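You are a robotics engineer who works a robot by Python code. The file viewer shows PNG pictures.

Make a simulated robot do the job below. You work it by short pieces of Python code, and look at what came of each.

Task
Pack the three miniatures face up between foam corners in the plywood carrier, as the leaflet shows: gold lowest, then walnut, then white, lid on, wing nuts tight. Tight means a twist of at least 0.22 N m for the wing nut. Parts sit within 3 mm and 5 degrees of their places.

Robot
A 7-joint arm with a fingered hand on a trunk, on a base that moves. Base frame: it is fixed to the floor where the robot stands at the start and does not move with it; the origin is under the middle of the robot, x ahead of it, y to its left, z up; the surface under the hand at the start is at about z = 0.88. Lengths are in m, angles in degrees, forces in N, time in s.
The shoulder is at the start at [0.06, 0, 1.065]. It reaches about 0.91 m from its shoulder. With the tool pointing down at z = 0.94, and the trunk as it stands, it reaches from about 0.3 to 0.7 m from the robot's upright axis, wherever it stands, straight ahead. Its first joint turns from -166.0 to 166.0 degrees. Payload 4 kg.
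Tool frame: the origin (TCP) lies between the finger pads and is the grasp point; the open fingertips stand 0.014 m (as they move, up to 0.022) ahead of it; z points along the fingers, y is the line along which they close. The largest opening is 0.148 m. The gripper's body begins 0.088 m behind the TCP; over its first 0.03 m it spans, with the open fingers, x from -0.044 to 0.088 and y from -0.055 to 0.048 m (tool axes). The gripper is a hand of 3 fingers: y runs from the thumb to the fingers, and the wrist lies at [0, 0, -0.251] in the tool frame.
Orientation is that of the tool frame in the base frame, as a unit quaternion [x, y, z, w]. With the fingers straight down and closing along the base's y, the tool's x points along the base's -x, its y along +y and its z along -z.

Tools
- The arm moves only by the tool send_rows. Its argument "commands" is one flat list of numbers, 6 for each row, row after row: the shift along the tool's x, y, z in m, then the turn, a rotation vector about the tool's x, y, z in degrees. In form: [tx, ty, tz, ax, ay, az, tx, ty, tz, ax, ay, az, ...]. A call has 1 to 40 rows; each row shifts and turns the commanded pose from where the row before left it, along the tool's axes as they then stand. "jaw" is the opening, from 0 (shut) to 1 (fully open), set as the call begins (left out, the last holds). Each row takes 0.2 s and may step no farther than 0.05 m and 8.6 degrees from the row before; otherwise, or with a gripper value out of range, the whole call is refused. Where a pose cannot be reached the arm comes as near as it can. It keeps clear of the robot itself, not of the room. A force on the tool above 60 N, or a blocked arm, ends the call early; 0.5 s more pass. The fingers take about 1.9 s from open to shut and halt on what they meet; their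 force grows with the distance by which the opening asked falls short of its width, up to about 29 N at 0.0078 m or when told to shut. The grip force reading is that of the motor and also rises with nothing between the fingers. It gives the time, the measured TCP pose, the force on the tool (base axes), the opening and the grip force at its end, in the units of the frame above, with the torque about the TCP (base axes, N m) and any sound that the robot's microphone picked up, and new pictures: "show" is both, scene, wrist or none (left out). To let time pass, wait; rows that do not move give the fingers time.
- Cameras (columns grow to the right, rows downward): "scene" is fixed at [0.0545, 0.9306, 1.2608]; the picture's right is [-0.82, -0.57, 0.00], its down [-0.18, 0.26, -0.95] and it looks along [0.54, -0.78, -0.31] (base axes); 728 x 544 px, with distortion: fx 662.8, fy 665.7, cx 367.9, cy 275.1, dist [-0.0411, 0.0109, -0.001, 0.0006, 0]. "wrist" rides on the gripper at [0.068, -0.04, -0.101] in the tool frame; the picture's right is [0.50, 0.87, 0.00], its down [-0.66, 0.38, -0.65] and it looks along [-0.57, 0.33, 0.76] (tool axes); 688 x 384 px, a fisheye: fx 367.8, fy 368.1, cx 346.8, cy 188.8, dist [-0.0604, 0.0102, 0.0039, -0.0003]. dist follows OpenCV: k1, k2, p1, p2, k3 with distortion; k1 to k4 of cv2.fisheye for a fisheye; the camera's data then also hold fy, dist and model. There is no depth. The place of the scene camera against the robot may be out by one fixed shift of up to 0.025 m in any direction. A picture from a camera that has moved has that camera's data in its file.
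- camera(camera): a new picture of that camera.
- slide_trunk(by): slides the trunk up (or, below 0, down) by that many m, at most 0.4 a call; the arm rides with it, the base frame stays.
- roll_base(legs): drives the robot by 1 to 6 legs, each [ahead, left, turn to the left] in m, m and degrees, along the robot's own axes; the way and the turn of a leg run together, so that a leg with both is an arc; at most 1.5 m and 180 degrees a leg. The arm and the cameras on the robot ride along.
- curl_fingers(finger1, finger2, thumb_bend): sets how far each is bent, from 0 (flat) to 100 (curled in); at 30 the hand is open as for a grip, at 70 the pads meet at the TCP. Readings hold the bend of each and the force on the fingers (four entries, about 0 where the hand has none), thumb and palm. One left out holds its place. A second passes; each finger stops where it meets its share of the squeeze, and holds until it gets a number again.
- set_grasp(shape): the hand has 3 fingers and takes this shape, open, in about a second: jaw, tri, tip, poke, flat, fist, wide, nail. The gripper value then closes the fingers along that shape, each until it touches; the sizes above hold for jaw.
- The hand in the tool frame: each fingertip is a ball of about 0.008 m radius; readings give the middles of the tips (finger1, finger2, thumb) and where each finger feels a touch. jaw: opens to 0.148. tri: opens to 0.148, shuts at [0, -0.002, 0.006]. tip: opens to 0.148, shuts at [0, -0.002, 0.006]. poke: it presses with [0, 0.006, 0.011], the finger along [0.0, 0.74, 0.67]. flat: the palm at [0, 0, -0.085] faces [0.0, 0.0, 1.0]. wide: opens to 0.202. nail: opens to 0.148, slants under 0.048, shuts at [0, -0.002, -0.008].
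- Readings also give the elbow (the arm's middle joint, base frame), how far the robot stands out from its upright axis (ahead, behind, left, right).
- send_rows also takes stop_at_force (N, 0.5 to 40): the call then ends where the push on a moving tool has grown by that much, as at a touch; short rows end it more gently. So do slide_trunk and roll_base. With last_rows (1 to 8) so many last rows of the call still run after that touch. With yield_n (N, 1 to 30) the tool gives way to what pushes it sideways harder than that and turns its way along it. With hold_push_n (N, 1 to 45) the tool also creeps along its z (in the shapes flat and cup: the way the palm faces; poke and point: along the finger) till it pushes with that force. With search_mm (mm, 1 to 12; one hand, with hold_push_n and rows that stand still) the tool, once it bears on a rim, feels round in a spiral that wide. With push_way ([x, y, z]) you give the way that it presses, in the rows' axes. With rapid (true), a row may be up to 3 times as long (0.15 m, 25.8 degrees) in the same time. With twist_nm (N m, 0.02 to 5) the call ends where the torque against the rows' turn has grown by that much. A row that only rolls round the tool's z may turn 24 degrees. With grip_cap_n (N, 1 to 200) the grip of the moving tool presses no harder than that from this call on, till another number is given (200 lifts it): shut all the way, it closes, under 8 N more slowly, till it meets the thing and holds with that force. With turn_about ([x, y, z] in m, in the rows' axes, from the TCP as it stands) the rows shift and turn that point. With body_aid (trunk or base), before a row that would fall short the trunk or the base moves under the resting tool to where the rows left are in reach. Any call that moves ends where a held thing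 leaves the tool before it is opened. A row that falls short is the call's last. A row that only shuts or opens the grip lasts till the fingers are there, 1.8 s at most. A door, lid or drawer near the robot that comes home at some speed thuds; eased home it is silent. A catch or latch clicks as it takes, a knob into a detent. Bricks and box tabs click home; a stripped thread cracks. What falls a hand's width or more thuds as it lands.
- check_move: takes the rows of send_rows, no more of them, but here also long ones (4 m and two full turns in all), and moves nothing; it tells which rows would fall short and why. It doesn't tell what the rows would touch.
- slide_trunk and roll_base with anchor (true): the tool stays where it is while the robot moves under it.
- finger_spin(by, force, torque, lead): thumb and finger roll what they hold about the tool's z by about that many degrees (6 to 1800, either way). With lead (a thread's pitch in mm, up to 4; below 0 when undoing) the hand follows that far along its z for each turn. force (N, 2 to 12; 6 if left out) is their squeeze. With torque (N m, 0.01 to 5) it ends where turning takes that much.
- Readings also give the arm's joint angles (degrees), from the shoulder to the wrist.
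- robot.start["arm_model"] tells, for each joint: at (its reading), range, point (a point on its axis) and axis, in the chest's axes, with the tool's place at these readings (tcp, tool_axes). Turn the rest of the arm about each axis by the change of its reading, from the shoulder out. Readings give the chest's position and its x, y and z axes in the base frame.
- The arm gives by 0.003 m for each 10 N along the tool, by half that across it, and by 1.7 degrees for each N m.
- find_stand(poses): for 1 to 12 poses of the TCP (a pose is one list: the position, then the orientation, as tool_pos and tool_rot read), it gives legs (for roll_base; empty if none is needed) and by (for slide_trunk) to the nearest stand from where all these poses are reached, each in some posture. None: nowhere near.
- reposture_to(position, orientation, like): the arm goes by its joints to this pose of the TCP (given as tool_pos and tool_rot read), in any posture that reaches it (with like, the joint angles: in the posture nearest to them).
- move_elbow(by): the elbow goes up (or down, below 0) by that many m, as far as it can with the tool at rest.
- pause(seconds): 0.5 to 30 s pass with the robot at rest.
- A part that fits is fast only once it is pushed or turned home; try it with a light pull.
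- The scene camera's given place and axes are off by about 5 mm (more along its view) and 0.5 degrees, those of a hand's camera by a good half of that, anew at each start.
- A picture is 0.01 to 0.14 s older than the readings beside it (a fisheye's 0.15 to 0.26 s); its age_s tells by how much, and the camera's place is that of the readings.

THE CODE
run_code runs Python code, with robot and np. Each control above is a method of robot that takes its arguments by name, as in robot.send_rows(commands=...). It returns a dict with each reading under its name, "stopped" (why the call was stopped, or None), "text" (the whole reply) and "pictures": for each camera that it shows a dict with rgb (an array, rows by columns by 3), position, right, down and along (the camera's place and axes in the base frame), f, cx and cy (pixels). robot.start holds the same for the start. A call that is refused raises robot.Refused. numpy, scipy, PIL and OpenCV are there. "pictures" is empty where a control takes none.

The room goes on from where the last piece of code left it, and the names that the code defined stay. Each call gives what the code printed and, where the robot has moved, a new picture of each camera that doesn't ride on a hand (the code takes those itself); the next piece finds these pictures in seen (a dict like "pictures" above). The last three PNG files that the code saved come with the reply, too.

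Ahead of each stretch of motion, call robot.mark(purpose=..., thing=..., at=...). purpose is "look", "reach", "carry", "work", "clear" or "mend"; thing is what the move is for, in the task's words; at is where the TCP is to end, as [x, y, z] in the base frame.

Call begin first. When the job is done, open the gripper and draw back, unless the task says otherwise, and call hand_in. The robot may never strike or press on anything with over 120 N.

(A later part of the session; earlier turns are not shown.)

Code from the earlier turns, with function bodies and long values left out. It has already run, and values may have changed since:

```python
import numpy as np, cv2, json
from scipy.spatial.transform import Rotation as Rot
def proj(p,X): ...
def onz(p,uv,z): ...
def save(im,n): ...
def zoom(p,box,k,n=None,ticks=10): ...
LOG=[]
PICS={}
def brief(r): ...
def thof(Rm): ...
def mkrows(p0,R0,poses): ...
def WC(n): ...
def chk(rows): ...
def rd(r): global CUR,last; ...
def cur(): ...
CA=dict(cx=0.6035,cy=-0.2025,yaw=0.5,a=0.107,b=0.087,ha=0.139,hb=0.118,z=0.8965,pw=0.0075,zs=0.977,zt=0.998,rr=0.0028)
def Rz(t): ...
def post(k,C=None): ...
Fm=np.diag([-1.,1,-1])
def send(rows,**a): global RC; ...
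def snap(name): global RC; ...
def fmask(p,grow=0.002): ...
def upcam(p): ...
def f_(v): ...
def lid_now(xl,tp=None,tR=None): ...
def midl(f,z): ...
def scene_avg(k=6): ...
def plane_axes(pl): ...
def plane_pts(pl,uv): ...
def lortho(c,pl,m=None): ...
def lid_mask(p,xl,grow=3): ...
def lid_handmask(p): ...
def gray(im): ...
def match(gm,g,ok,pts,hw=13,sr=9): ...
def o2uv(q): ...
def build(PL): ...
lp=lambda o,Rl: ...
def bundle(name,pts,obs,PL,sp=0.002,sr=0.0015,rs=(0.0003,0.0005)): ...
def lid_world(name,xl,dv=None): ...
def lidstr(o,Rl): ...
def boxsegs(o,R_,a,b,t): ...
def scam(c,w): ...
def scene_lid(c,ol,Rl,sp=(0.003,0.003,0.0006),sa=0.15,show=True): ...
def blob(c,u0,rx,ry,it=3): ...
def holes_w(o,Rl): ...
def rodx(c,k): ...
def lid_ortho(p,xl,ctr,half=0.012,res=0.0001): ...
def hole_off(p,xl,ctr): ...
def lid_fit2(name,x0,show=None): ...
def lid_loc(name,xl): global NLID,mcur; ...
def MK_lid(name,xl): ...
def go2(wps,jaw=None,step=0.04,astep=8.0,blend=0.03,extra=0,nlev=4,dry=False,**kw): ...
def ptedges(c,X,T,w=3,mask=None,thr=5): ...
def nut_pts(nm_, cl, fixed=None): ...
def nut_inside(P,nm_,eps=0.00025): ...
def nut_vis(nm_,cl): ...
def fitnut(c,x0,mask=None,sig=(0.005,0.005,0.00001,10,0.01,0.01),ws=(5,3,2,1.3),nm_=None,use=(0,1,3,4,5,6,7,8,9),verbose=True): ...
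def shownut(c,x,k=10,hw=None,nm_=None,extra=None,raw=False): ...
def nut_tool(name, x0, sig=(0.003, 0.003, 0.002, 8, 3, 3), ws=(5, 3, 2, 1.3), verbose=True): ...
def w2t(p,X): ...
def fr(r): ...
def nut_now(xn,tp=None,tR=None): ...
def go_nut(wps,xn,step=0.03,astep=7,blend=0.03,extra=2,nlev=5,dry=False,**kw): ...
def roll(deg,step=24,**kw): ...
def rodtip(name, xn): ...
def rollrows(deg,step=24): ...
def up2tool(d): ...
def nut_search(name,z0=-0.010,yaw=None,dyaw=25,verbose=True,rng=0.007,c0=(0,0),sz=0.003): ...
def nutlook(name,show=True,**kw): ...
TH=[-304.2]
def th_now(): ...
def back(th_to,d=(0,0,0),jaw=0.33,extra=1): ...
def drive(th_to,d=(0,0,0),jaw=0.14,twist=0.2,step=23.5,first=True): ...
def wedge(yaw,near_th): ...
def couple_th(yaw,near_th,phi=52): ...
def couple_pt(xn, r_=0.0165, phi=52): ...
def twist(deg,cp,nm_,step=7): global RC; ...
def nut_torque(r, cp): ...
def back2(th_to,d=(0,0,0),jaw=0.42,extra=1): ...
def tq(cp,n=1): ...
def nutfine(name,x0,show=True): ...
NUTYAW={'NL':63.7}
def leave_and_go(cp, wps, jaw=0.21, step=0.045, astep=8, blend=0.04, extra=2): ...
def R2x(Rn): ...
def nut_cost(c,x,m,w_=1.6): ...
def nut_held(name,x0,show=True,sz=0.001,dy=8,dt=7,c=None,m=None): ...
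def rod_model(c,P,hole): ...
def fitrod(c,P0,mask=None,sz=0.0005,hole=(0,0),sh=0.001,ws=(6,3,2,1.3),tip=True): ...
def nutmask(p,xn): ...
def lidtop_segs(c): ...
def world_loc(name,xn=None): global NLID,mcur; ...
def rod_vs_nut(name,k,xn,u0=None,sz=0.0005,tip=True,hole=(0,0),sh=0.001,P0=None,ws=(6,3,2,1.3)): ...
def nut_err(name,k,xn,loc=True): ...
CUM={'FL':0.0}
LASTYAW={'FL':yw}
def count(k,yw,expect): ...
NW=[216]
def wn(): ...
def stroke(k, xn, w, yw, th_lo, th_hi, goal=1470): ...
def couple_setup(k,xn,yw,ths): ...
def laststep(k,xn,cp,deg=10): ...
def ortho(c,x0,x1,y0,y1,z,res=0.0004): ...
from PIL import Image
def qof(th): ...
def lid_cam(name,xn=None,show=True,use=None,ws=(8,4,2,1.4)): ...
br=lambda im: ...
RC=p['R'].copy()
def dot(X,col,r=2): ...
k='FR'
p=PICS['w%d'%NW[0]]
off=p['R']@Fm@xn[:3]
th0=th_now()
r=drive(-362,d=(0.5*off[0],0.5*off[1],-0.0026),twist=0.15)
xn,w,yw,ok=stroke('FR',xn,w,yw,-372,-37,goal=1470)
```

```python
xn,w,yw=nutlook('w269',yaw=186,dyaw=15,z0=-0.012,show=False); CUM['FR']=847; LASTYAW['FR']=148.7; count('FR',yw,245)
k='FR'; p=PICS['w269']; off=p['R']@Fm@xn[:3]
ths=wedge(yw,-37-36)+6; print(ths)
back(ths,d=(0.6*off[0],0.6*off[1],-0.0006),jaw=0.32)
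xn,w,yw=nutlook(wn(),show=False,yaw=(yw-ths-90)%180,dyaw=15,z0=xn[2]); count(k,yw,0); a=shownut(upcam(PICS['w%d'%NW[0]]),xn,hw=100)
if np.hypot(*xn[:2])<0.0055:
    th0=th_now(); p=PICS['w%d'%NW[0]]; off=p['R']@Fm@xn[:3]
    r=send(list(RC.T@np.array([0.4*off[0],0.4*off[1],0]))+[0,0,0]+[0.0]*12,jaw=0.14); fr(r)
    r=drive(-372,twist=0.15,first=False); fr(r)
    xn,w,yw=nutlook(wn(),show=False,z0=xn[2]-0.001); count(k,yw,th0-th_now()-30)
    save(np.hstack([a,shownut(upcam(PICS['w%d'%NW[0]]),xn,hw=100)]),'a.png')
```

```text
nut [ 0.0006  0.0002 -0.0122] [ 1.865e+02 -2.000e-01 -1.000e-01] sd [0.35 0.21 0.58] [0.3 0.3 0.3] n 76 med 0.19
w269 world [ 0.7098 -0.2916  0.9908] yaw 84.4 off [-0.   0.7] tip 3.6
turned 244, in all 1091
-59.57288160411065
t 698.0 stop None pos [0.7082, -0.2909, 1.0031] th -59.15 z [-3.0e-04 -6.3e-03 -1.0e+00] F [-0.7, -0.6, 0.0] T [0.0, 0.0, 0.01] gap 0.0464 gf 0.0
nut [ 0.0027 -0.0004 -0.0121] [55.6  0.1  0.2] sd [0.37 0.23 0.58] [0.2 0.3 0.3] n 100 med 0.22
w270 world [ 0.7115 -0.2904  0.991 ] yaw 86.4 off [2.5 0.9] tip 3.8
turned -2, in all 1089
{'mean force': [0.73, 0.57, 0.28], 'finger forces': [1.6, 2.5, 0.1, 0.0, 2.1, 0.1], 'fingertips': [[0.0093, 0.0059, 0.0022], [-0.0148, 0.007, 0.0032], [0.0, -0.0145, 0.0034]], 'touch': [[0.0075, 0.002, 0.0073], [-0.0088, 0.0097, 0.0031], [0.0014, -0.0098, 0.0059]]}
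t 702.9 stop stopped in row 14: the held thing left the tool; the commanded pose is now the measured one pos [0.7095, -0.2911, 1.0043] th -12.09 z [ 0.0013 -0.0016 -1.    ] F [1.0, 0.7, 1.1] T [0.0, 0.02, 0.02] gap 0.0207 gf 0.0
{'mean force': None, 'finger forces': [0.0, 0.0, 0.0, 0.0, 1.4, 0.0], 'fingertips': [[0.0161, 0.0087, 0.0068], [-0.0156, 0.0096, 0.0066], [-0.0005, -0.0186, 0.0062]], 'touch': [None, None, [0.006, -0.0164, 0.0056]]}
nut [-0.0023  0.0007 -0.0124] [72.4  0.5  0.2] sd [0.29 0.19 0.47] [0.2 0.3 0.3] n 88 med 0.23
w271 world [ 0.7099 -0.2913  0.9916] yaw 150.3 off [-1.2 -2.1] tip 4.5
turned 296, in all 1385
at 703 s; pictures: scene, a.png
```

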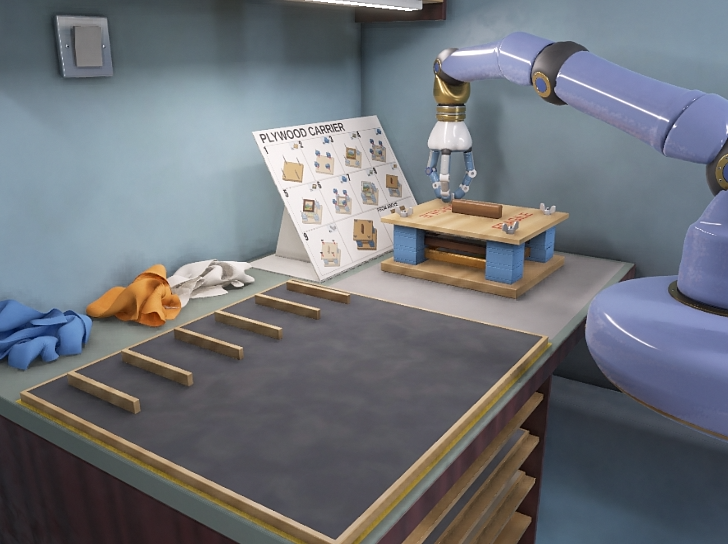

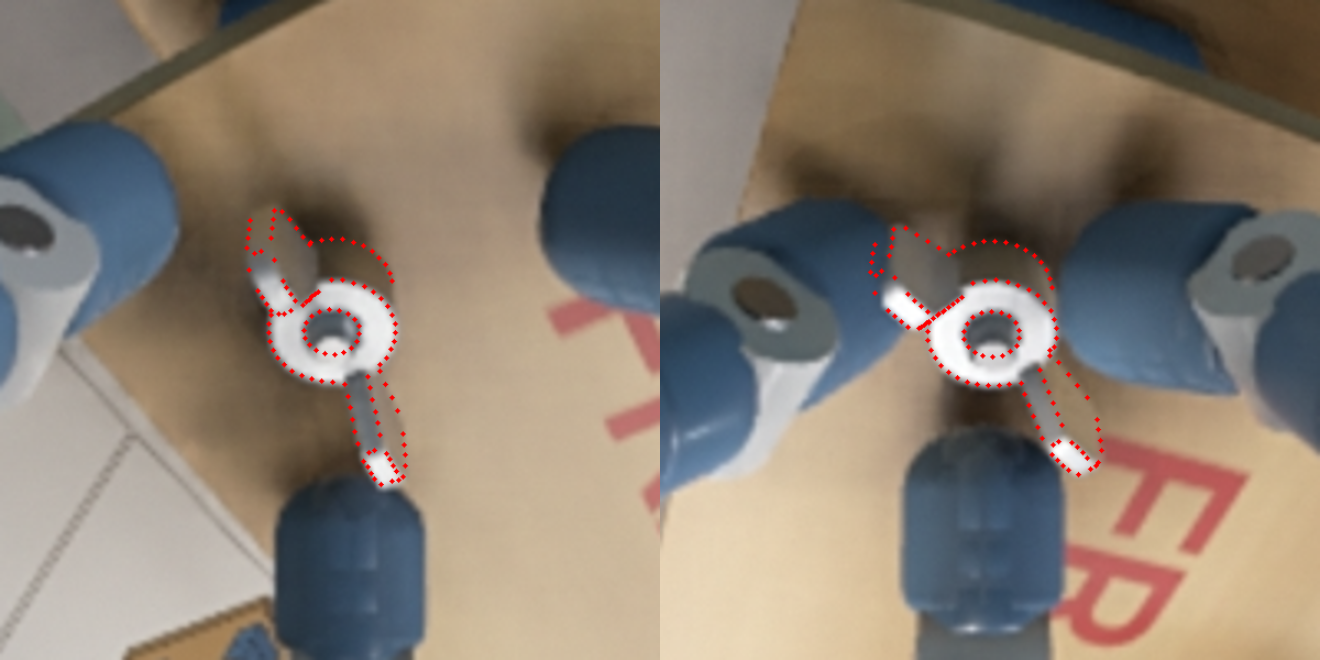

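```python
ths=couple_th(yw,-130); print(ths,(yw-ths-90)%180)
xn,cp=couple_setup('FR',xn,yw,ths)
cu=upcam(PICS['w%d'%NW[0]]); save(np.hstack([shownut(cu,xn,hw=100),shownut(cu,xn,hw=100,raw=True)]),'a.png'); print(xn[:3]-np.r_[cp,0],last['joint angles'])
p0=cur()[0]; A=p0+RC@Fm@np.array([cp[0],cp[1],0]); print(chk(mkrows(p0,RC,[(A+Rz(-a)@(p0-A),Rz(-a)@RC) for a in np.arange(8,241,8)])))
```

```text
-127.67808979783678 8.0
t 706.0 stop None pos [0.7092, -0.2907, 1.0044] th -127.70 z [-0.0051 -0.0025 -1.    ] F [-0.1, -0.4, -0.1] T [0.01, 0.01, 0.0] gap 0.0536 gf 0.0
nut [ 0.0035  0.0019 -0.0143] [ 7.6 -0.4  0.2] sd [0.36 0.21 0.55] [0.2 0.3 0.4] n 99 med 0.23
w272 world [ 0.7123 -0.2929  0.9908] yaw 150.0 off [ 3.8 -0.7] tip -1.1
turned 0, in all 1386
idle finger at 150 [ 0.00714471 -0.004125  ]
t 707.0 stop None pos [0.7095, -0.2856, 1.0013] th -128.07 z [-0.007  -0.0018 -1.    ] F [-3.2, -1.4, 2.4] T [-0.01, -0.01, -0.05] gap 0.0215 gf 3.2
{'mean force': None, 'finger forces': [0.0, 0.0, 0.0, 0.0, 0.0, 0.1], 'fingertips': [[0.0153, 0.0088, 0.0049], [-0.0144, 0.0083, 0.005], [0.0004, -0.018, 0.0056]], 'touch': None}
nut [ 0.0068 -0.0045 -0.0111] [ 7.9 -0.3 -0.2] sd [0.48 0.25 0.68] [0.2 0.3 0.4] n 90 med 0.31
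w273 world [ 0.7121 -0.2939  0.9898] yaw 149.9 off [ 2.6 -7.8] tip -1.0
turned 0, in all 1386
[-0.00030149 -0.00037463 -0.01111462] [28.2, 64.6, 7.4, 33.3, -7.0, 82.6, -76.1]
(False, 'would fall short: row 13 (row 13: the arm is stretched; short by 0.003 m and 4.0 degrees; another posture of the arm reaches the last pose; with body_aid the robot looks for a place from which the rows are in reach)\nfingertips at the last pose, as now bent (base frame): [[0.697, -0.314, 0.997], [0.702, -0.285, 0.997], [0.726, -0.302, 0.997]]')
at 707 s; pictures: scene, a.png
```

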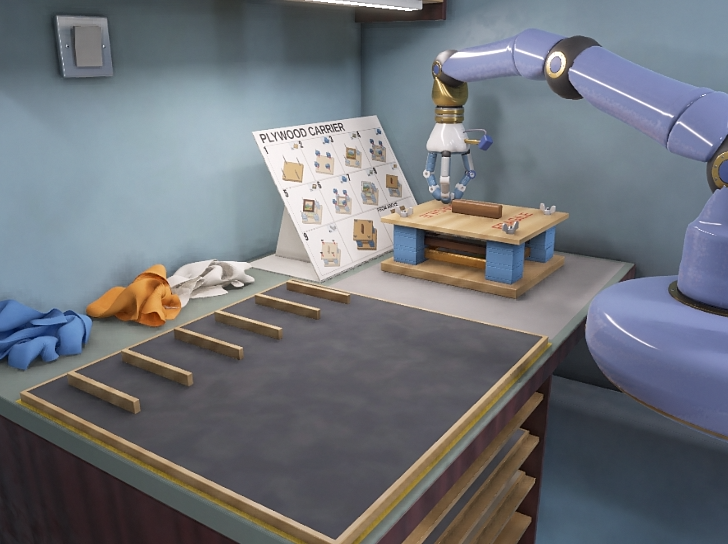

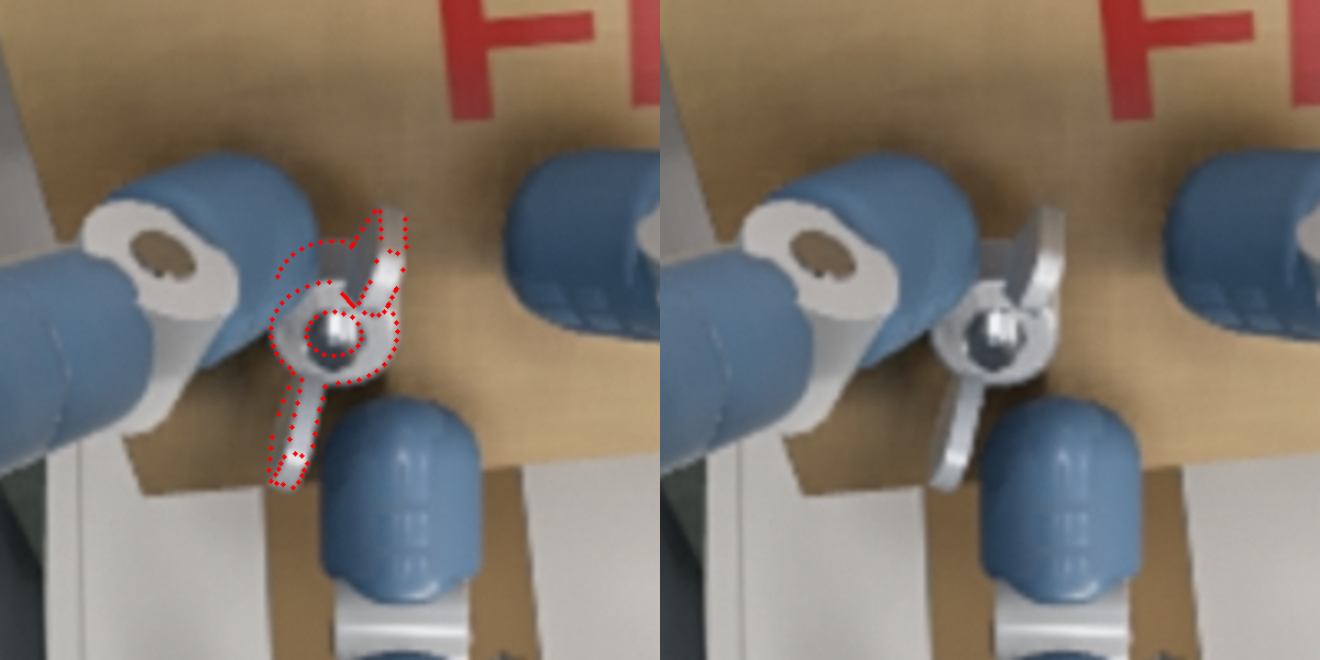

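```python
q=robot.camera(camera='wrist'); print({k_:q.get(k_) for k_ in('ft_force','wrist_torque','finger forces','fingertips','tool_pos')})
piv=np.array(up2tool([cp[0],cp[1],-0.0104]))
def test(tilt,deg=240,step=7):
    p0=cur()[0]; A=p0+RC@piv; ax=np.array([np.cos(np.radians(243)),np.sin(np.radians(243)),0])   # wrist leans to azimuth 153
    T=Rot.from_rotvec(np.radians(tilt)*ax).as_matrix(); R1=T@RC; poses=[(A-R1@piv,R1)]
    for a in np.arange(step,deg+1,step): R2=R1@Rz(a); poses.append((A-R2@piv,R2))
    return (-R1[:,2]).round(3),chk(mkrows(p0,RC,poses))[1].split('\n')[0][:110]
for t in(0,0.5,1,1.5,2,2.5,3): print(t,test(t))
```

```text
{'ft_force': None, 'wrist_torque': None, 'finger forces': None, 'fingertips': None, 'tool_pos': None}
0 (array([0.002, 0.002, 1.   ]), 'would fall short: row 20 (row 20: the arm is stretched; short by 0.002 m and 4.0 degrees; another posture of t')
0.5 (array([-0.005,  0.006,  1.   ]), 'every row is in reach')
1 (array([-0.013,  0.01 ,  1.   ]), 'every row is in reach')
1.5 (array([-0.021,  0.014,  1.   ]), 'every row is in reach')
2 (array([-0.029,  0.018,  0.999]), 'every row is in reach')
2.5 (array([-0.036,  0.022,  0.999]), 'every row is in reach')
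3 (array([-0.044,  0.026,  0.999]), 'every row is in reach')
at 707 s; pictures: scene
```

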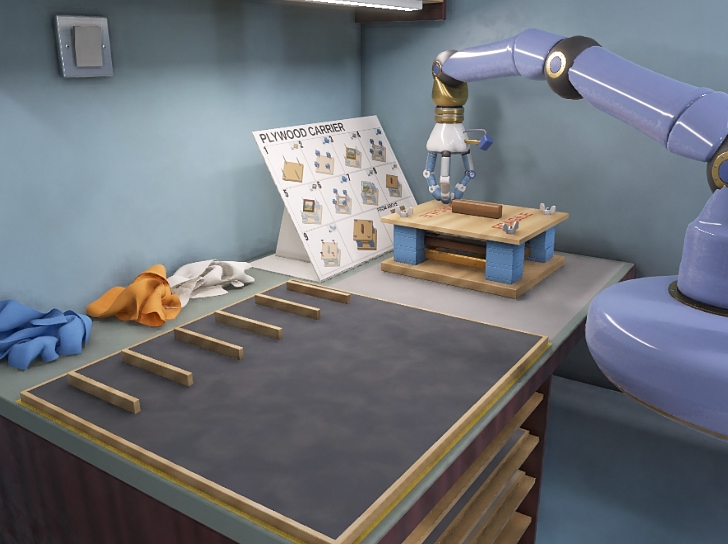

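```python
p0=cur()[0]; A=p0+RC@piv; ax=np.array([np.cos(np.radians(243)),np.sin(np.radians(243)),0]); poses=[]
for i in range(1,15):
    f_=min(1,i/5); R2=Rot.from_rotvec(np.radians(1.5*f_)*ax).as_matrix()@RC@Rz(8*i); poses.append((A+[0,0,0.0005*f_]-R2@piv,R2))
rows=mkrows(p0,RC,poses)+[0.0]*6; ok,t=chk(rows); print(t); th0=th_now()
if ok:
    r=send(rows,twist_nm=0.22); TH[0]=th0-112; th_now(); brief(r); fr(r); print(r['joint angles'],'about nut %.3f'%nut_torque(r,cp))
    xn,w,yw=nutlook(wn(),show=False,c0=cp,yaw=34,dyaw=15,z0=-0.0115,rng=0.004); count('FR',yw,85)
    cu=upcam(PICS['w%d'%NW[0]]); save(np.hstack([shownut(cu,xn,hw=70),shownut(cu,xn,hw=70,raw=True)]),'a.png')
```

```text
every row is in reach
fingertips at the last pose, as now bent (base frame): [[0.739, -0.293, 0.998], [0.713, -0.307, 0.998], [0.712, -0.277, 0.998]]
t 710.5 stop None pos [0.7207, -0.2922, 1.0037] th 119.90 z [ 0.0173 -0.0182 -0.9997] F [-1.7, -1.0, 3.2] T [-0.03, 0.07, 0.04] gap 0.0166 gf 1.4
{'mean force': None, 'finger forces': [0.0, 3.0, 0.0, 0.0, 2.2, 0.0], 'fingertips': [[0.0111, 0.0072, 0.0051], [-0.0089, 0.0071, 0.0043], [-0.0003, -0.0156, 0.0059]], 'touch': [None, [-0.0089, 0.0018, 0.0076], [0.0018, -0.0121, 0.0064]]}
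[24.6, 68.3, -7.3, 25.4, 6.3, 85.2, 32.3] about nut 0.032
nut [ 0.0097 -0.0018 -0.0114] [23.  -0.1  0. ] sd [0.73 0.37 0.96] [0.3 0.4 0.4] n 45 med 0.59
w274 world [ 0.712  -0.2953  0.9916] yaw 53.2 off [-9.1 -3.5] tip 6.4
turned 97, in all 1483
at 710 s; pictures: scene, a.png
```

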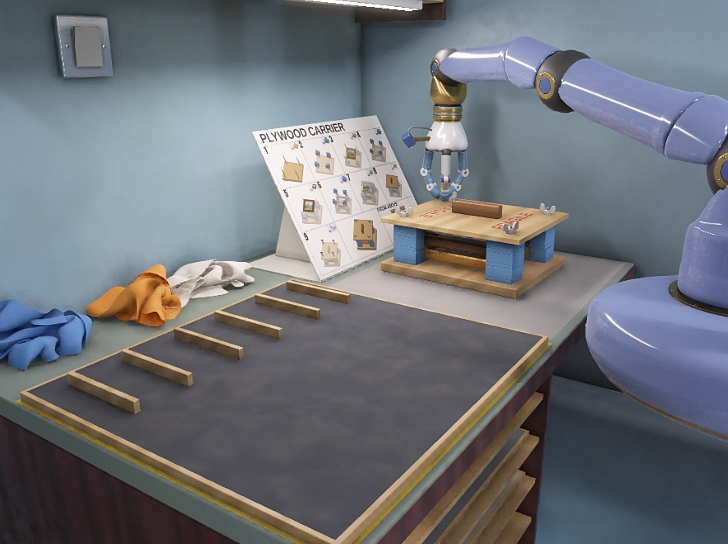

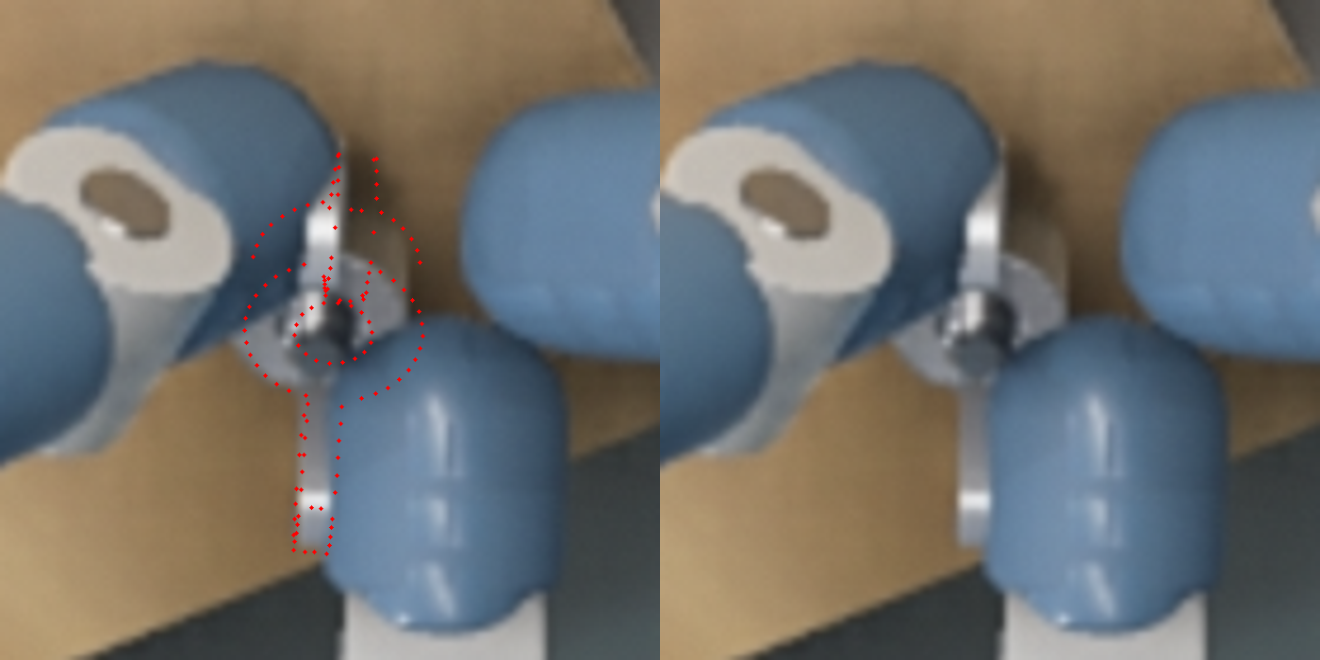

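```python
nm='w%d'%NW[0]; p=PICS[nm]; cu=upcam(p)
u=proj(cu,xn[None,:3])[0]+[-15/4.71,-13/4.71]; q=np.ravel(onz(cu,u,-0.0116))
xn=fitnut(cu,np.r_[q,28,0,0],fmask(p,grow=-0.0015),sig=(0.001,0.001,0.0005,5,1.5,1.5),ws=(2,1.5,1.2)); print(q)
yw=(xn[3]+thof(p['R'])+90)%180; count('FR',yw,0); a=shownut(cu,xn,hw=70)
cp=0.5*(xn[:2]+np.array([0.00714,-0.004125])); print(cp)
piv=np.array(up2tool([cp[0],cp[1],0])); A=cur()[0]+RC@piv
print(chk(mkrows(cur()[0],RC,[(A-RC@Rz(a_)@piv,RC@Rz(a_)) for a_ in np.arange(7,127,7)]))[1])
save(a,'a.png')
```

```text
nut [ 0.0096 -0.0033 -0.0118] [27.5 -0.2 -0.9] sd [0.31 0.17 0.43] [0.1 0.5 0.6] n 84 med 0.36
[ 0.00931506 -0.00345921 -0.0116    ]
turned -5, in all 1478
[ 0.00835742 -0.00372578]
every row is in reach
fingertips at the last pose, as now bent (base frame): [[0.699, -0.313, 0.998], [0.701, -0.292, 0.999], [0.724, -0.304, 0.997]]
at 710 s; pictures: scene, a.png
```

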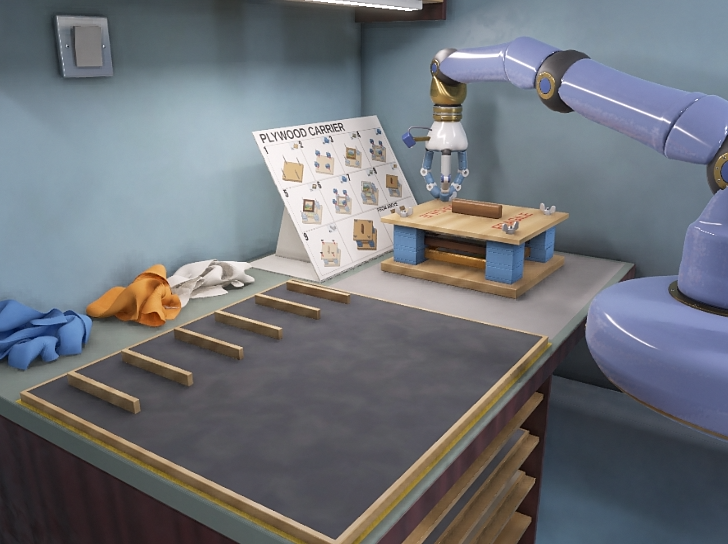

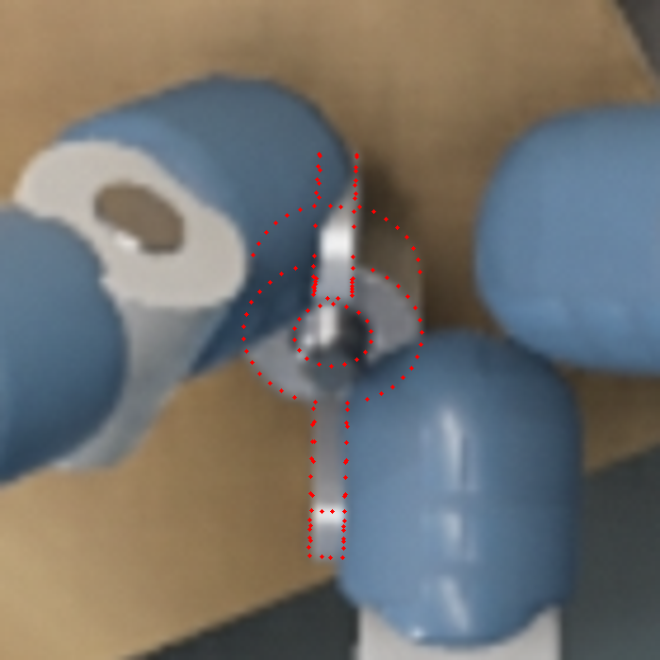

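```python
r=twist(126,cp,0.27,step=7); print('about nut %.3f'%nut_torque(r,cp),r['bend'])
p=snap(wn()); cu=upcam(p); xn=nut_search('w%d'%NW[0],z0=-0.0118,yaw=42,dyaw=12,c0=cp,rng=0.003,sz=0.0007)
cu2=dict(cu); cu2['rgb']=br(cu['rgb']); save(np.hstack([shownut(cu2,xn,hw=60),shownut(cu2,xn,hw=60,raw=True)]),'a.png'); print((xn[3]+thof(p['R'])+90)%180)
```

```text
orientation resync
t 714.3 stop stopped in row 12: the torque grew by the amount asked; the commanded pose is now the measured one pos [0.7127, -0.3004, 1.0041] th 43.48 z [ 0.0121 -0.0074 -0.9999] F [-2.3, 2.0, 0.7] T [0.07, 0.0, 0.24] gap 0.0178 gf 1.9
{'mean force': None, 'finger forces': [0.0, 5.8, 0.0, 0.1, 7.3, 0.0], 'fingertips': [[0.0111, 0.0072, 0.0051], [-0.0047, 0.0106, 0.0029], [0.0003, -0.0185, 0.0055]], 'touch': [None, [-0.0172, 0.0097, -0.0019], [0.0028, -0.0156, 0.0048]]}
hand turned 77
about nut 0.226 [67.0, 70.0, 65.0]
nut [ 0.0077 -0.0024 -0.0119] [37.7 -0.   0.3] sd [0.43 0.23 0.63] [0.2 0.4 0.4] n 50 med 0.61
171.27031172814532
at 714 s; pictures: scene, a.png
```

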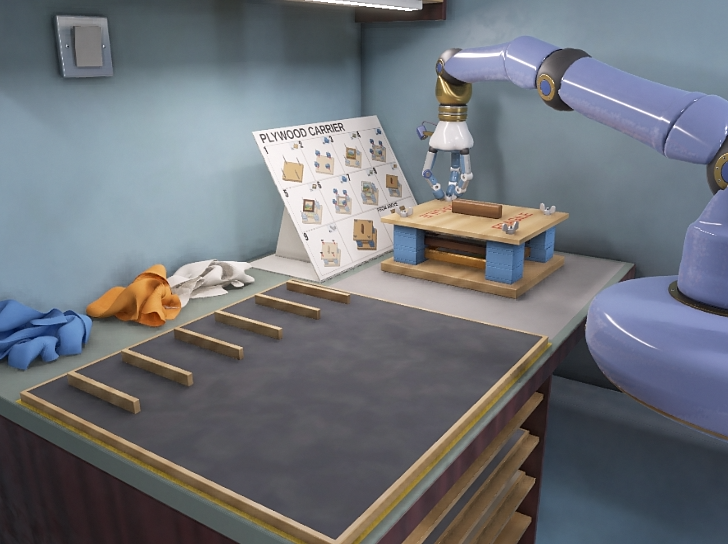

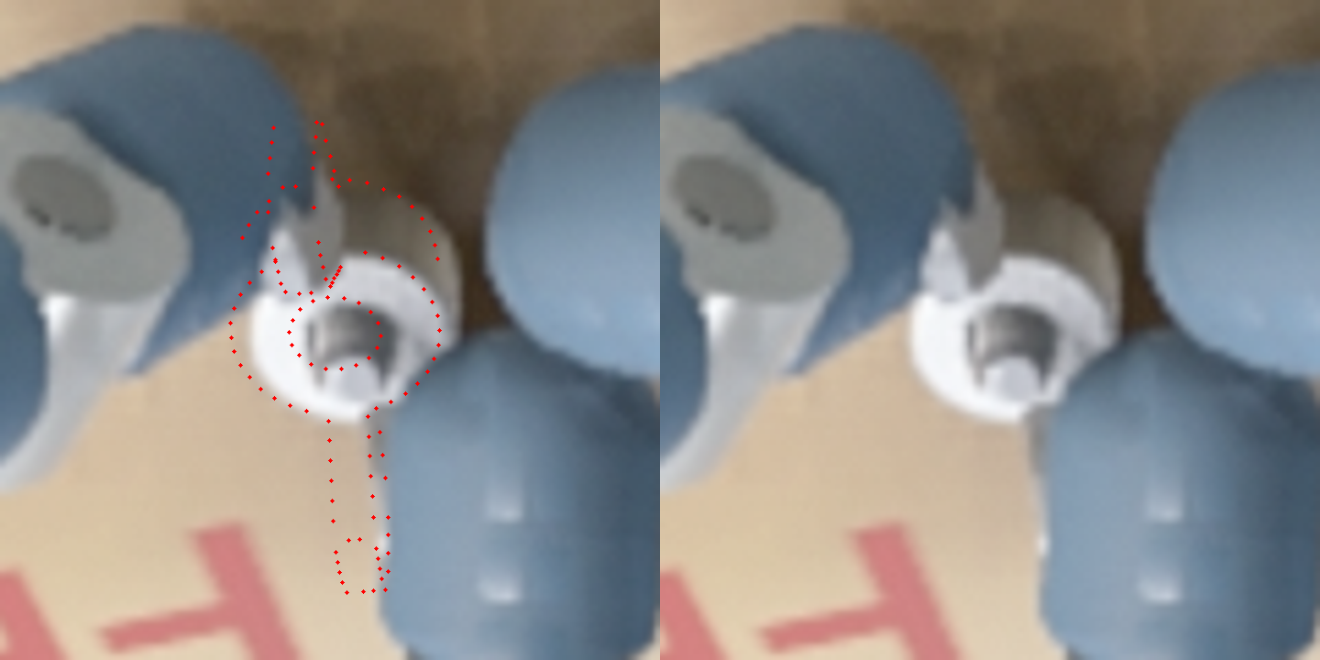

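```python
u=proj(cu,xn[None,:3])[0]+[20/5.5,7/5.5]; q=np.ravel(onz(cu,u,-0.0119))
xn=fitnut(cu,np.r_[q,46,0,0],fmask(p,grow=-0.003),sig=(0.001,0.001,0.0005,3,1.5,1.5),ws=(1.5,1.2)); a=shownut(cu2,xn,hw=60); y0=(xn[3]+thof(p['R'])+90)%180
cp=xn[:2].copy()
r=send([0,0,0,0,0,5.0]*2+[0.0]*12,turn_about=up2tool([cp[0],cp[1],0])); th_now(); brief(r); fr(r); print('about nut %.3f'%nut_torque(r,cp),r['bend'])
p=snap(wn()); cu=upcam(p); cu2=dict(cu); cu2['rgb']=br(cu['rgb'])
xn=fitnut(cu,xn+[0,0,0,2,0,0],fmask(p,grow=-0.003),sig=(0.001,0.001,0.0005,3,1.5,1.5),ws=(2,1.5,1.2)); y1=(xn[3]+thof(p['R'])+90)%180; print(y0,y1)
save(np.hstack([a,shownut(cu2,xn,hw=60)]),'a.png')
```

```text
nut [ 0.0076 -0.0011 -0.0122] [46.8  1.2  0.8] sd [0.29 0.15 0.42] [0.3 0.4 0.4] n 67 med 0.35
t 715.5 stop None pos [0.7126, -0.2982, 1.0045] th 33.80 z [ 0.0115 -0.0039 -0.9999] F [-3.5, 3.4, 1.1] T [0.09, -0.01, 0.34] gap 0.0163 gf 1.0
{'mean force': [-3.98, 3.34, 0.0], 'finger forces': [0.1, 7.4, 0.0, 0.0, 11.3, 0.0], 'fingertips': [[0.0111, 0.0072, 0.0051], [-0.0021, 0.0117, 0.0018], [0.0001, -0.019, 0.007]], 'touch': [None, [-0.0142, 0.0124, -0.0002], [0.0029, -0.017, 0.0069]]}
about nut 0.327 [67.0, 71.0, 65.0]
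nut [ 0.0074 -0.0006 -0.0128] [50.1  0.9  1.6] sd [0.27 0.16 0.4 ] [0.3 0.5 0.4] n 67 med 0.36
0.31019288595223315 173.96880076371298
at 715 s; pictures: scene, a.png
```

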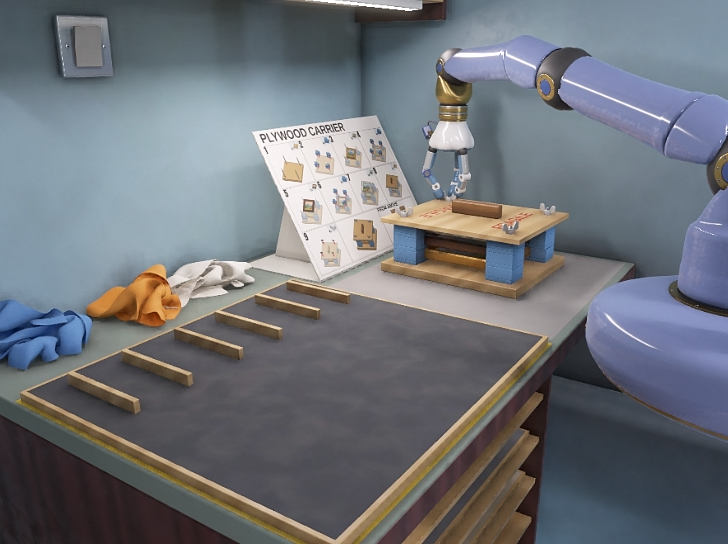

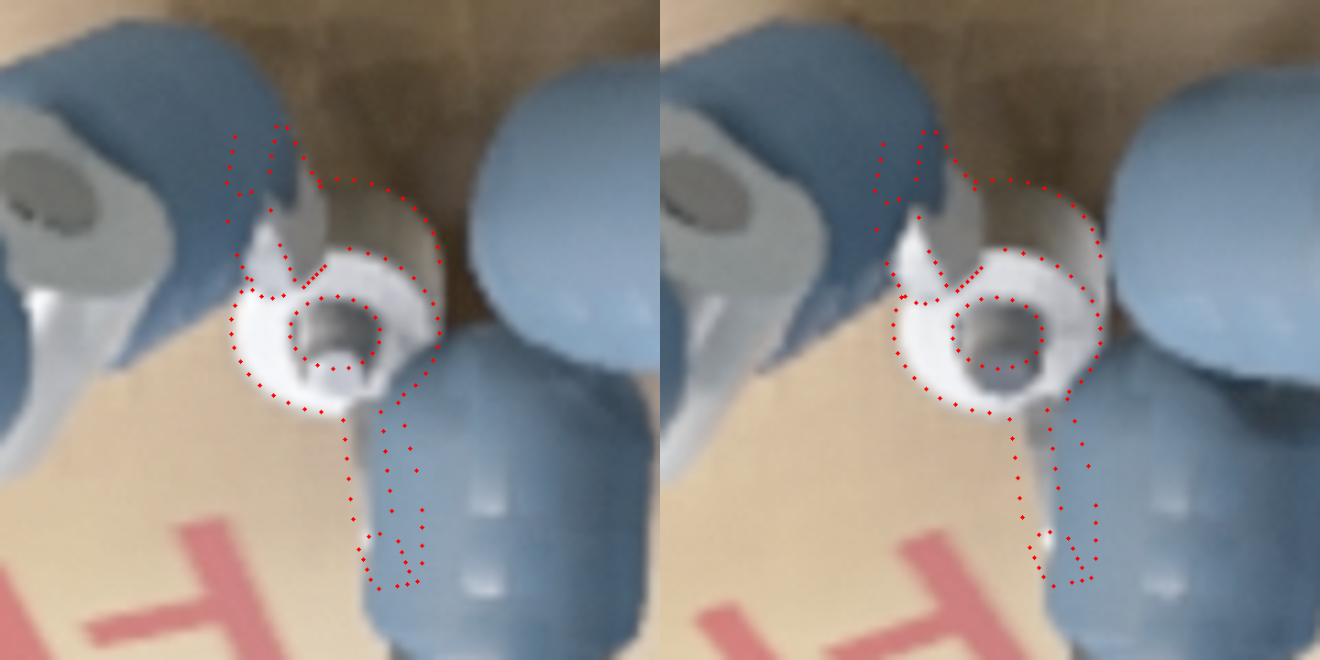

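```python
NUTYAW['FR']=174.0
robot.mark(purpose='clear',thing='plywood carrier',at=[0.53,-0.02,1.12])
print(th_now())
r=leave_and_go(cp,[(0.66,-0.23,1.075,-268),(0.53,-0.02,1.12,-195)],jaw=1.0,extra=3)
if r:
    fr(r); nm=wn(); p=snap(nm); save(np.array(Image.fromarray(p['rgb']).resize((1376,768),Image.LANCZOS)),'b.png')
    sc=scene_avg(10); save(zoom(sc,(365,170,585,310),6),'c.png')
```

```text
-326.4154948725656
t 719.9 stop None pos [0.5312, -0.0183, 1.1159] th 164.63 z [ 7.2e-03  5.0e-04 -1.0e+00] F [0.0, 0.7, -1.2] T [0.02, -0.01, -0.02] gap 0.1456 gf 0.1
{'mean force': [-0.05, -0.2, -0.17], 'finger forces': [0.0, 0.0, 0.0, 0.0, 0.1, 0.0], 'fingertips': [[0.0704, 0.0407, 0.0058], [-0.0713, 0.0404, 0.0064], [-0.0001, -0.0819, 0.0065]], 'touch': None}
at 720 s; pictures: scene, b.png, c.png
```

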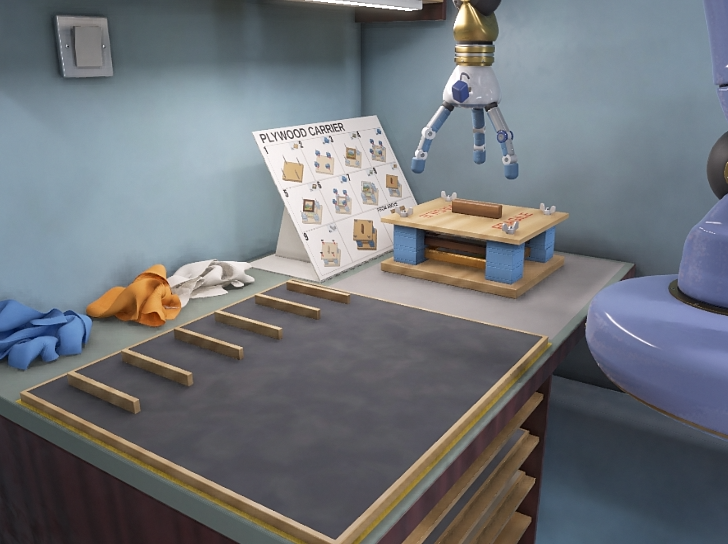

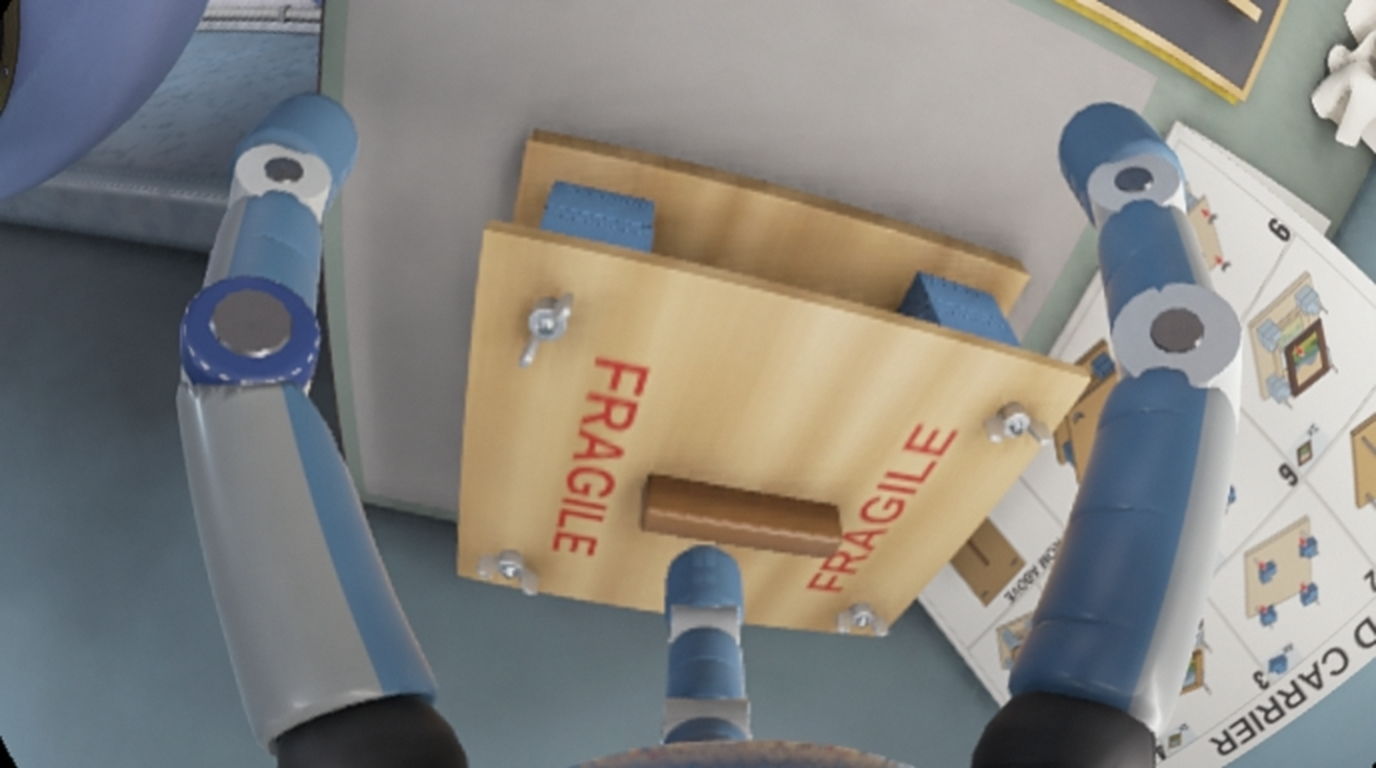

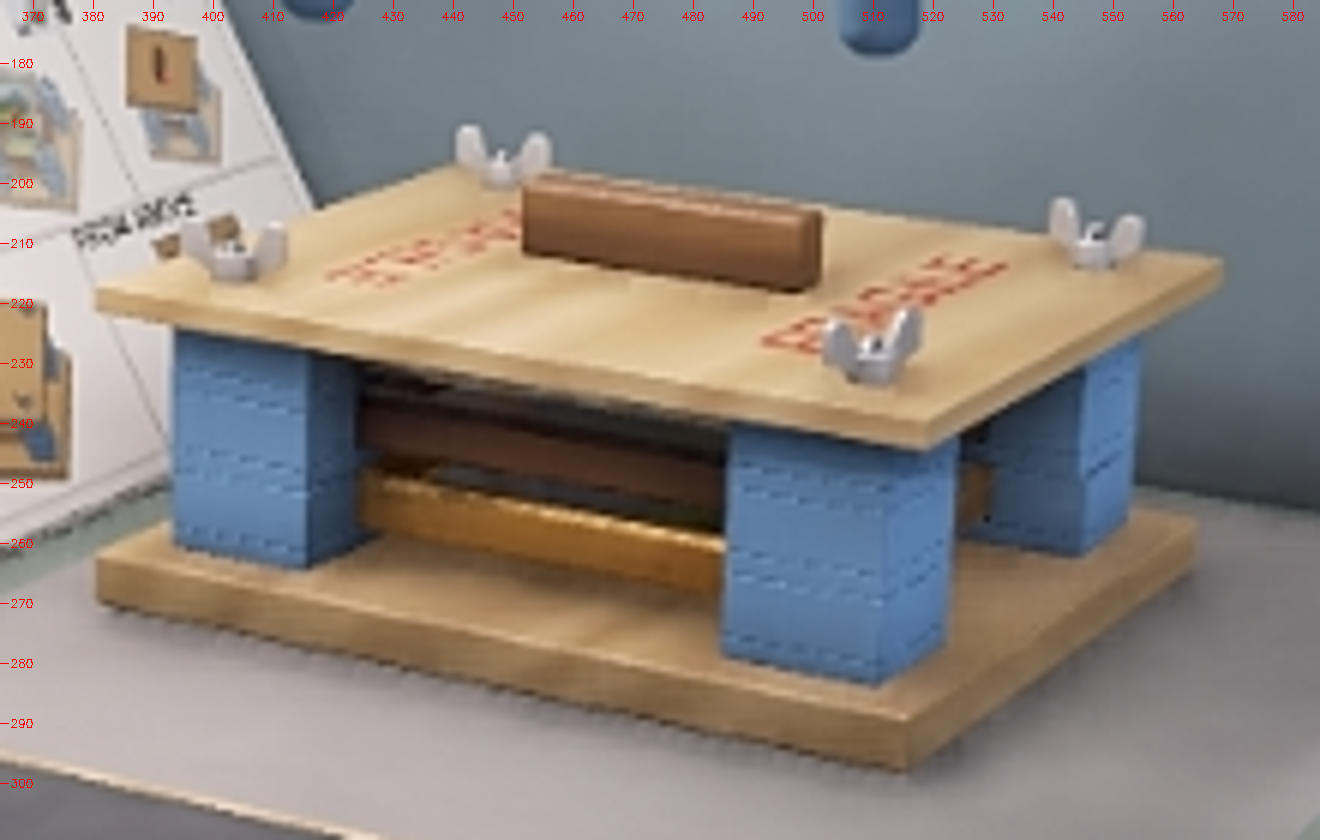

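```python
lid_cam(nm,None,show=False,ws=(5,3,2,1.4,1.2),use=(0,1,2,3,5,7)); c=WC(nm); ims=[]
for k in('NL','FL','NR','FR'):
    x0=np.r_[post(k)+[0,0,0.9912],NUTYAW[k],0,0]
    x_=fitnut(c,x0,None,sig=(0.002,0.002,0.0007,10,1,1),ws=(2.5,1.8,1.2),verbose=False)
    print(k,'at tightening %.0f'%NUTYAW[k],'now %.0f'%x_[3],((x_[:3]-x0[:3])*1e3).round(1))
    ims.append(cv2.resize(shownut(c,x_,hw=26),(330,330)))
save(np.hstack(ims),'a.png')
scene_lid(sc,np.array([CA['cx'],CA['cy'],0.9824]),Rz(CA['yaw']+180),sp=(0.003,0.003,0.003),sa=1.0,show=False)
s0=robot.start['pictures']['scene']['rgb']; save(np.hstack([s0,sc['rgb']]),'b.png')
```

```text
dv [-0.55  0.55 -0.77] [-0.1  -0.08  0.21] sd [0.41 0.14 0.35] [(0, 72, 0.04, 0.25), (1, 70, -0.03, 0.27), (2, 80, 0.03, 0.23), (3, 90, 0.01, 0.2), (4, 25, 0.13, 0.27), (5, 32, 1.24, 1.06)]
NL at tightening 64 now 66 [-0.4  0.4 -0.1]
FL at tightening 7 now 8 [-0.9  0.9 -0.1]
NR at tightening 154 now 163 [ 0.1 -1.7 -0.1]
FR at tightening 174 now 175 [-0.1 -0.4  0. ]
cam [ 0.023 -0.015 -0.023] [ 0.4 -2.5  0.2] tb 0.0165 tl 0.0083 rr 0.0048 d [-2.17  0.88  0.66] sd [0.75 1.72 0.52] rot [-0.05 -0.02 -0.23]
scene c [ 0.6019 -0.2041  0.9831] n [-3.e-04  8.e-04  1.e+00] yaw -0.75
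board [(0, 90, 0.03), (1, 90, -0.06), (2, 38, -0.78), (3, 38, 0.14), (4, 4, 1.18), (5, 3, 0.25), (6, 7, 0.18), (7, 4, -0.03), (8, 5, 0.61), (9, 4, -0.42), (10, 3, 0.38), (11, 4, -0.43), (12, 4, -0.73)]
lid [(0, 92, -0.03), (1, 92, 0.03), (2, 36, 0.07), (3, 36, -0.08), (4, 40, -0.01), (5, 42, 0.01)]
at 720 s; pictures: a.png, b.png
```

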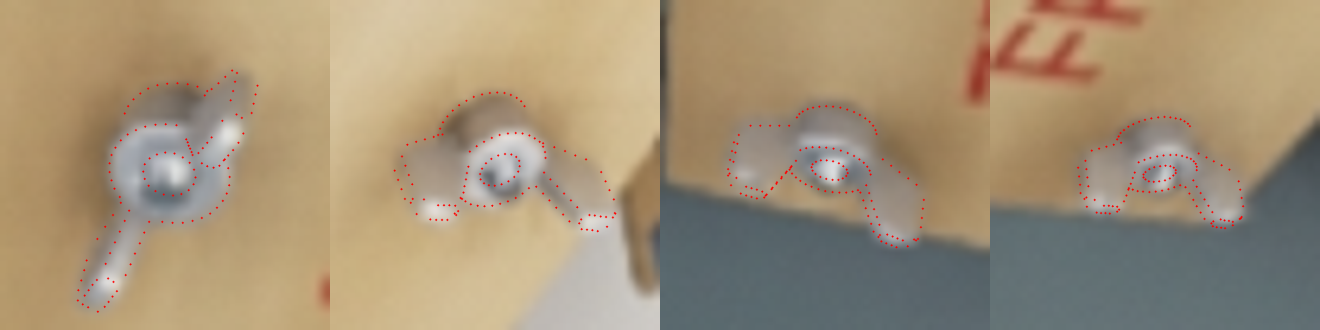

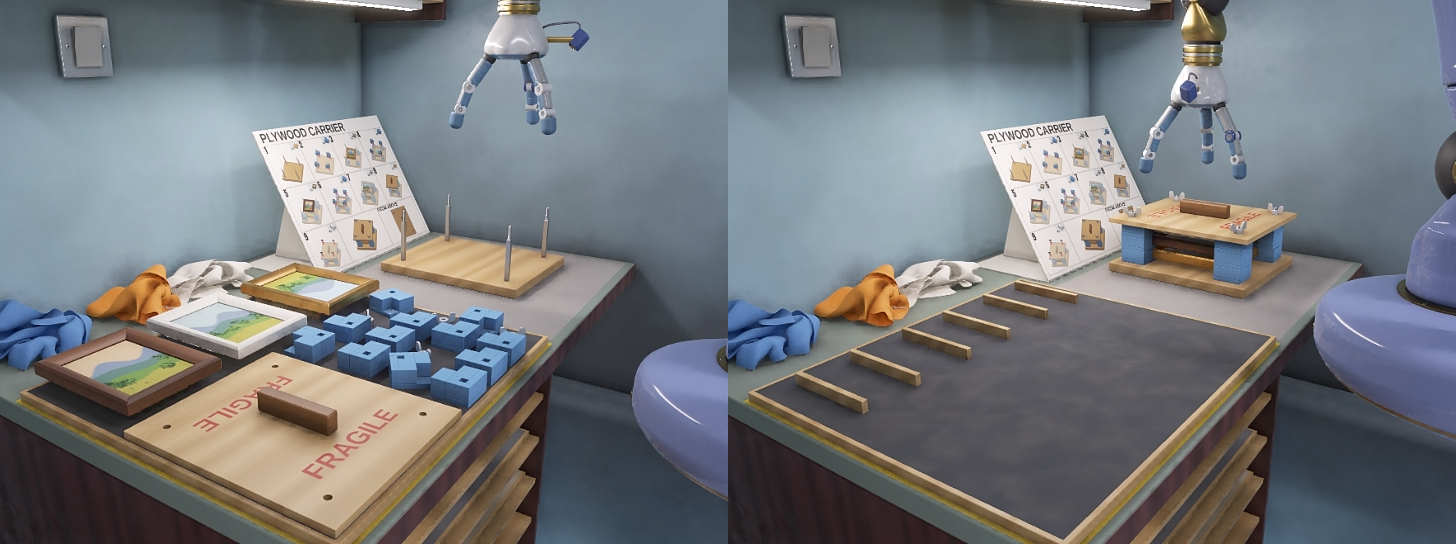

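```python
ims=[]
for n_,x0 in(('w250',np.r_[0.0049,-0.0016,-0.0117,45,0,0]),('w251',np.r_[0.0045,-0.0013,-0.0117,50,0,0])):
    p=PICS[n_]; cu=upcam(p); res=[]
    for dy in(-4,0,4,8):
        x_=fitnut(cu,x0+[0,0,0,dy,0,0],fmask(p,grow=-0.004),sig=(0.001,0.001,0.0005,5,1.5,1.5),ws=(2,1.5,1.2),verbose=False); res.append(round((x_[3]+thof(p['R'])+90)%180,1))
        if dy==0: xk=x_
    print(n_,'th',round(thof(p['R']),1),res); cu2=dict(cu); cu2['rgb']=br(cu['rgb']); ims.append(cv2.resize(shownut(cu2,xk,hw=60),(440,440)))
# now: several wrist pictures averaged, and the scene camera
av=np.mean([robot.camera(camera='wrist')['pictures']['wrist']['rgb'].astype(np.float32) for i in range(8)],0).round().astype(np.uint8)
c=dict(WC(nm)); c['rgb']=av
for k in('NR','FR','FL','NL'):
    out=[]
    for dy in(-6,0,6,12):
        x_=fitnut(c,np.r_[post(k)+[0,0,0.9912],NUTYAW[k]+dy,0,0],None,sig=(0.001,0.001,0.0005,10,0.5,0.5),ws=(2,1.5,1.2),verbose=False); out.append(round(x_[3],1))
    print(k,out)
    if k=='NR': ims.append(cv2.resize(shownut(c,x_,hw=22),(440,440)))
save(np.hstack(ims),'a.png')
ims=[]
for yw_ in(154,163):
    ims.append(shownut(sc,np.r_[post('NR')+[0.0005,0,0.9915],yw_,0,0],hw=13))
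save(np.hstack(ims),'b.png')
```

```text
w250 th 27.3 [np.float64(157.4), np.float64(165.4), np.float64(165.6), np.float64(169.7)]
w251 th 16.5 [np.float64(153.1), np.float64(159.7), np.float64(159.7), np.float64(162.8)]
NR [np.float64(156.8), np.float64(157.0), np.float64(163.5), np.float64(163.1)]
FR [np.float64(175.1), np.float64(175.2), np.float64(175.3), np.float64(175.8)]
FL [np.float64(8.2), np.float64(8.2), np.float64(8.3), np.float64(8.4)]
NL [np.float64(65.8), np.float64(66.4), np.float64(66.4), np.float64(79.4)]
at 720 s; pictures: a.png, b.png
```

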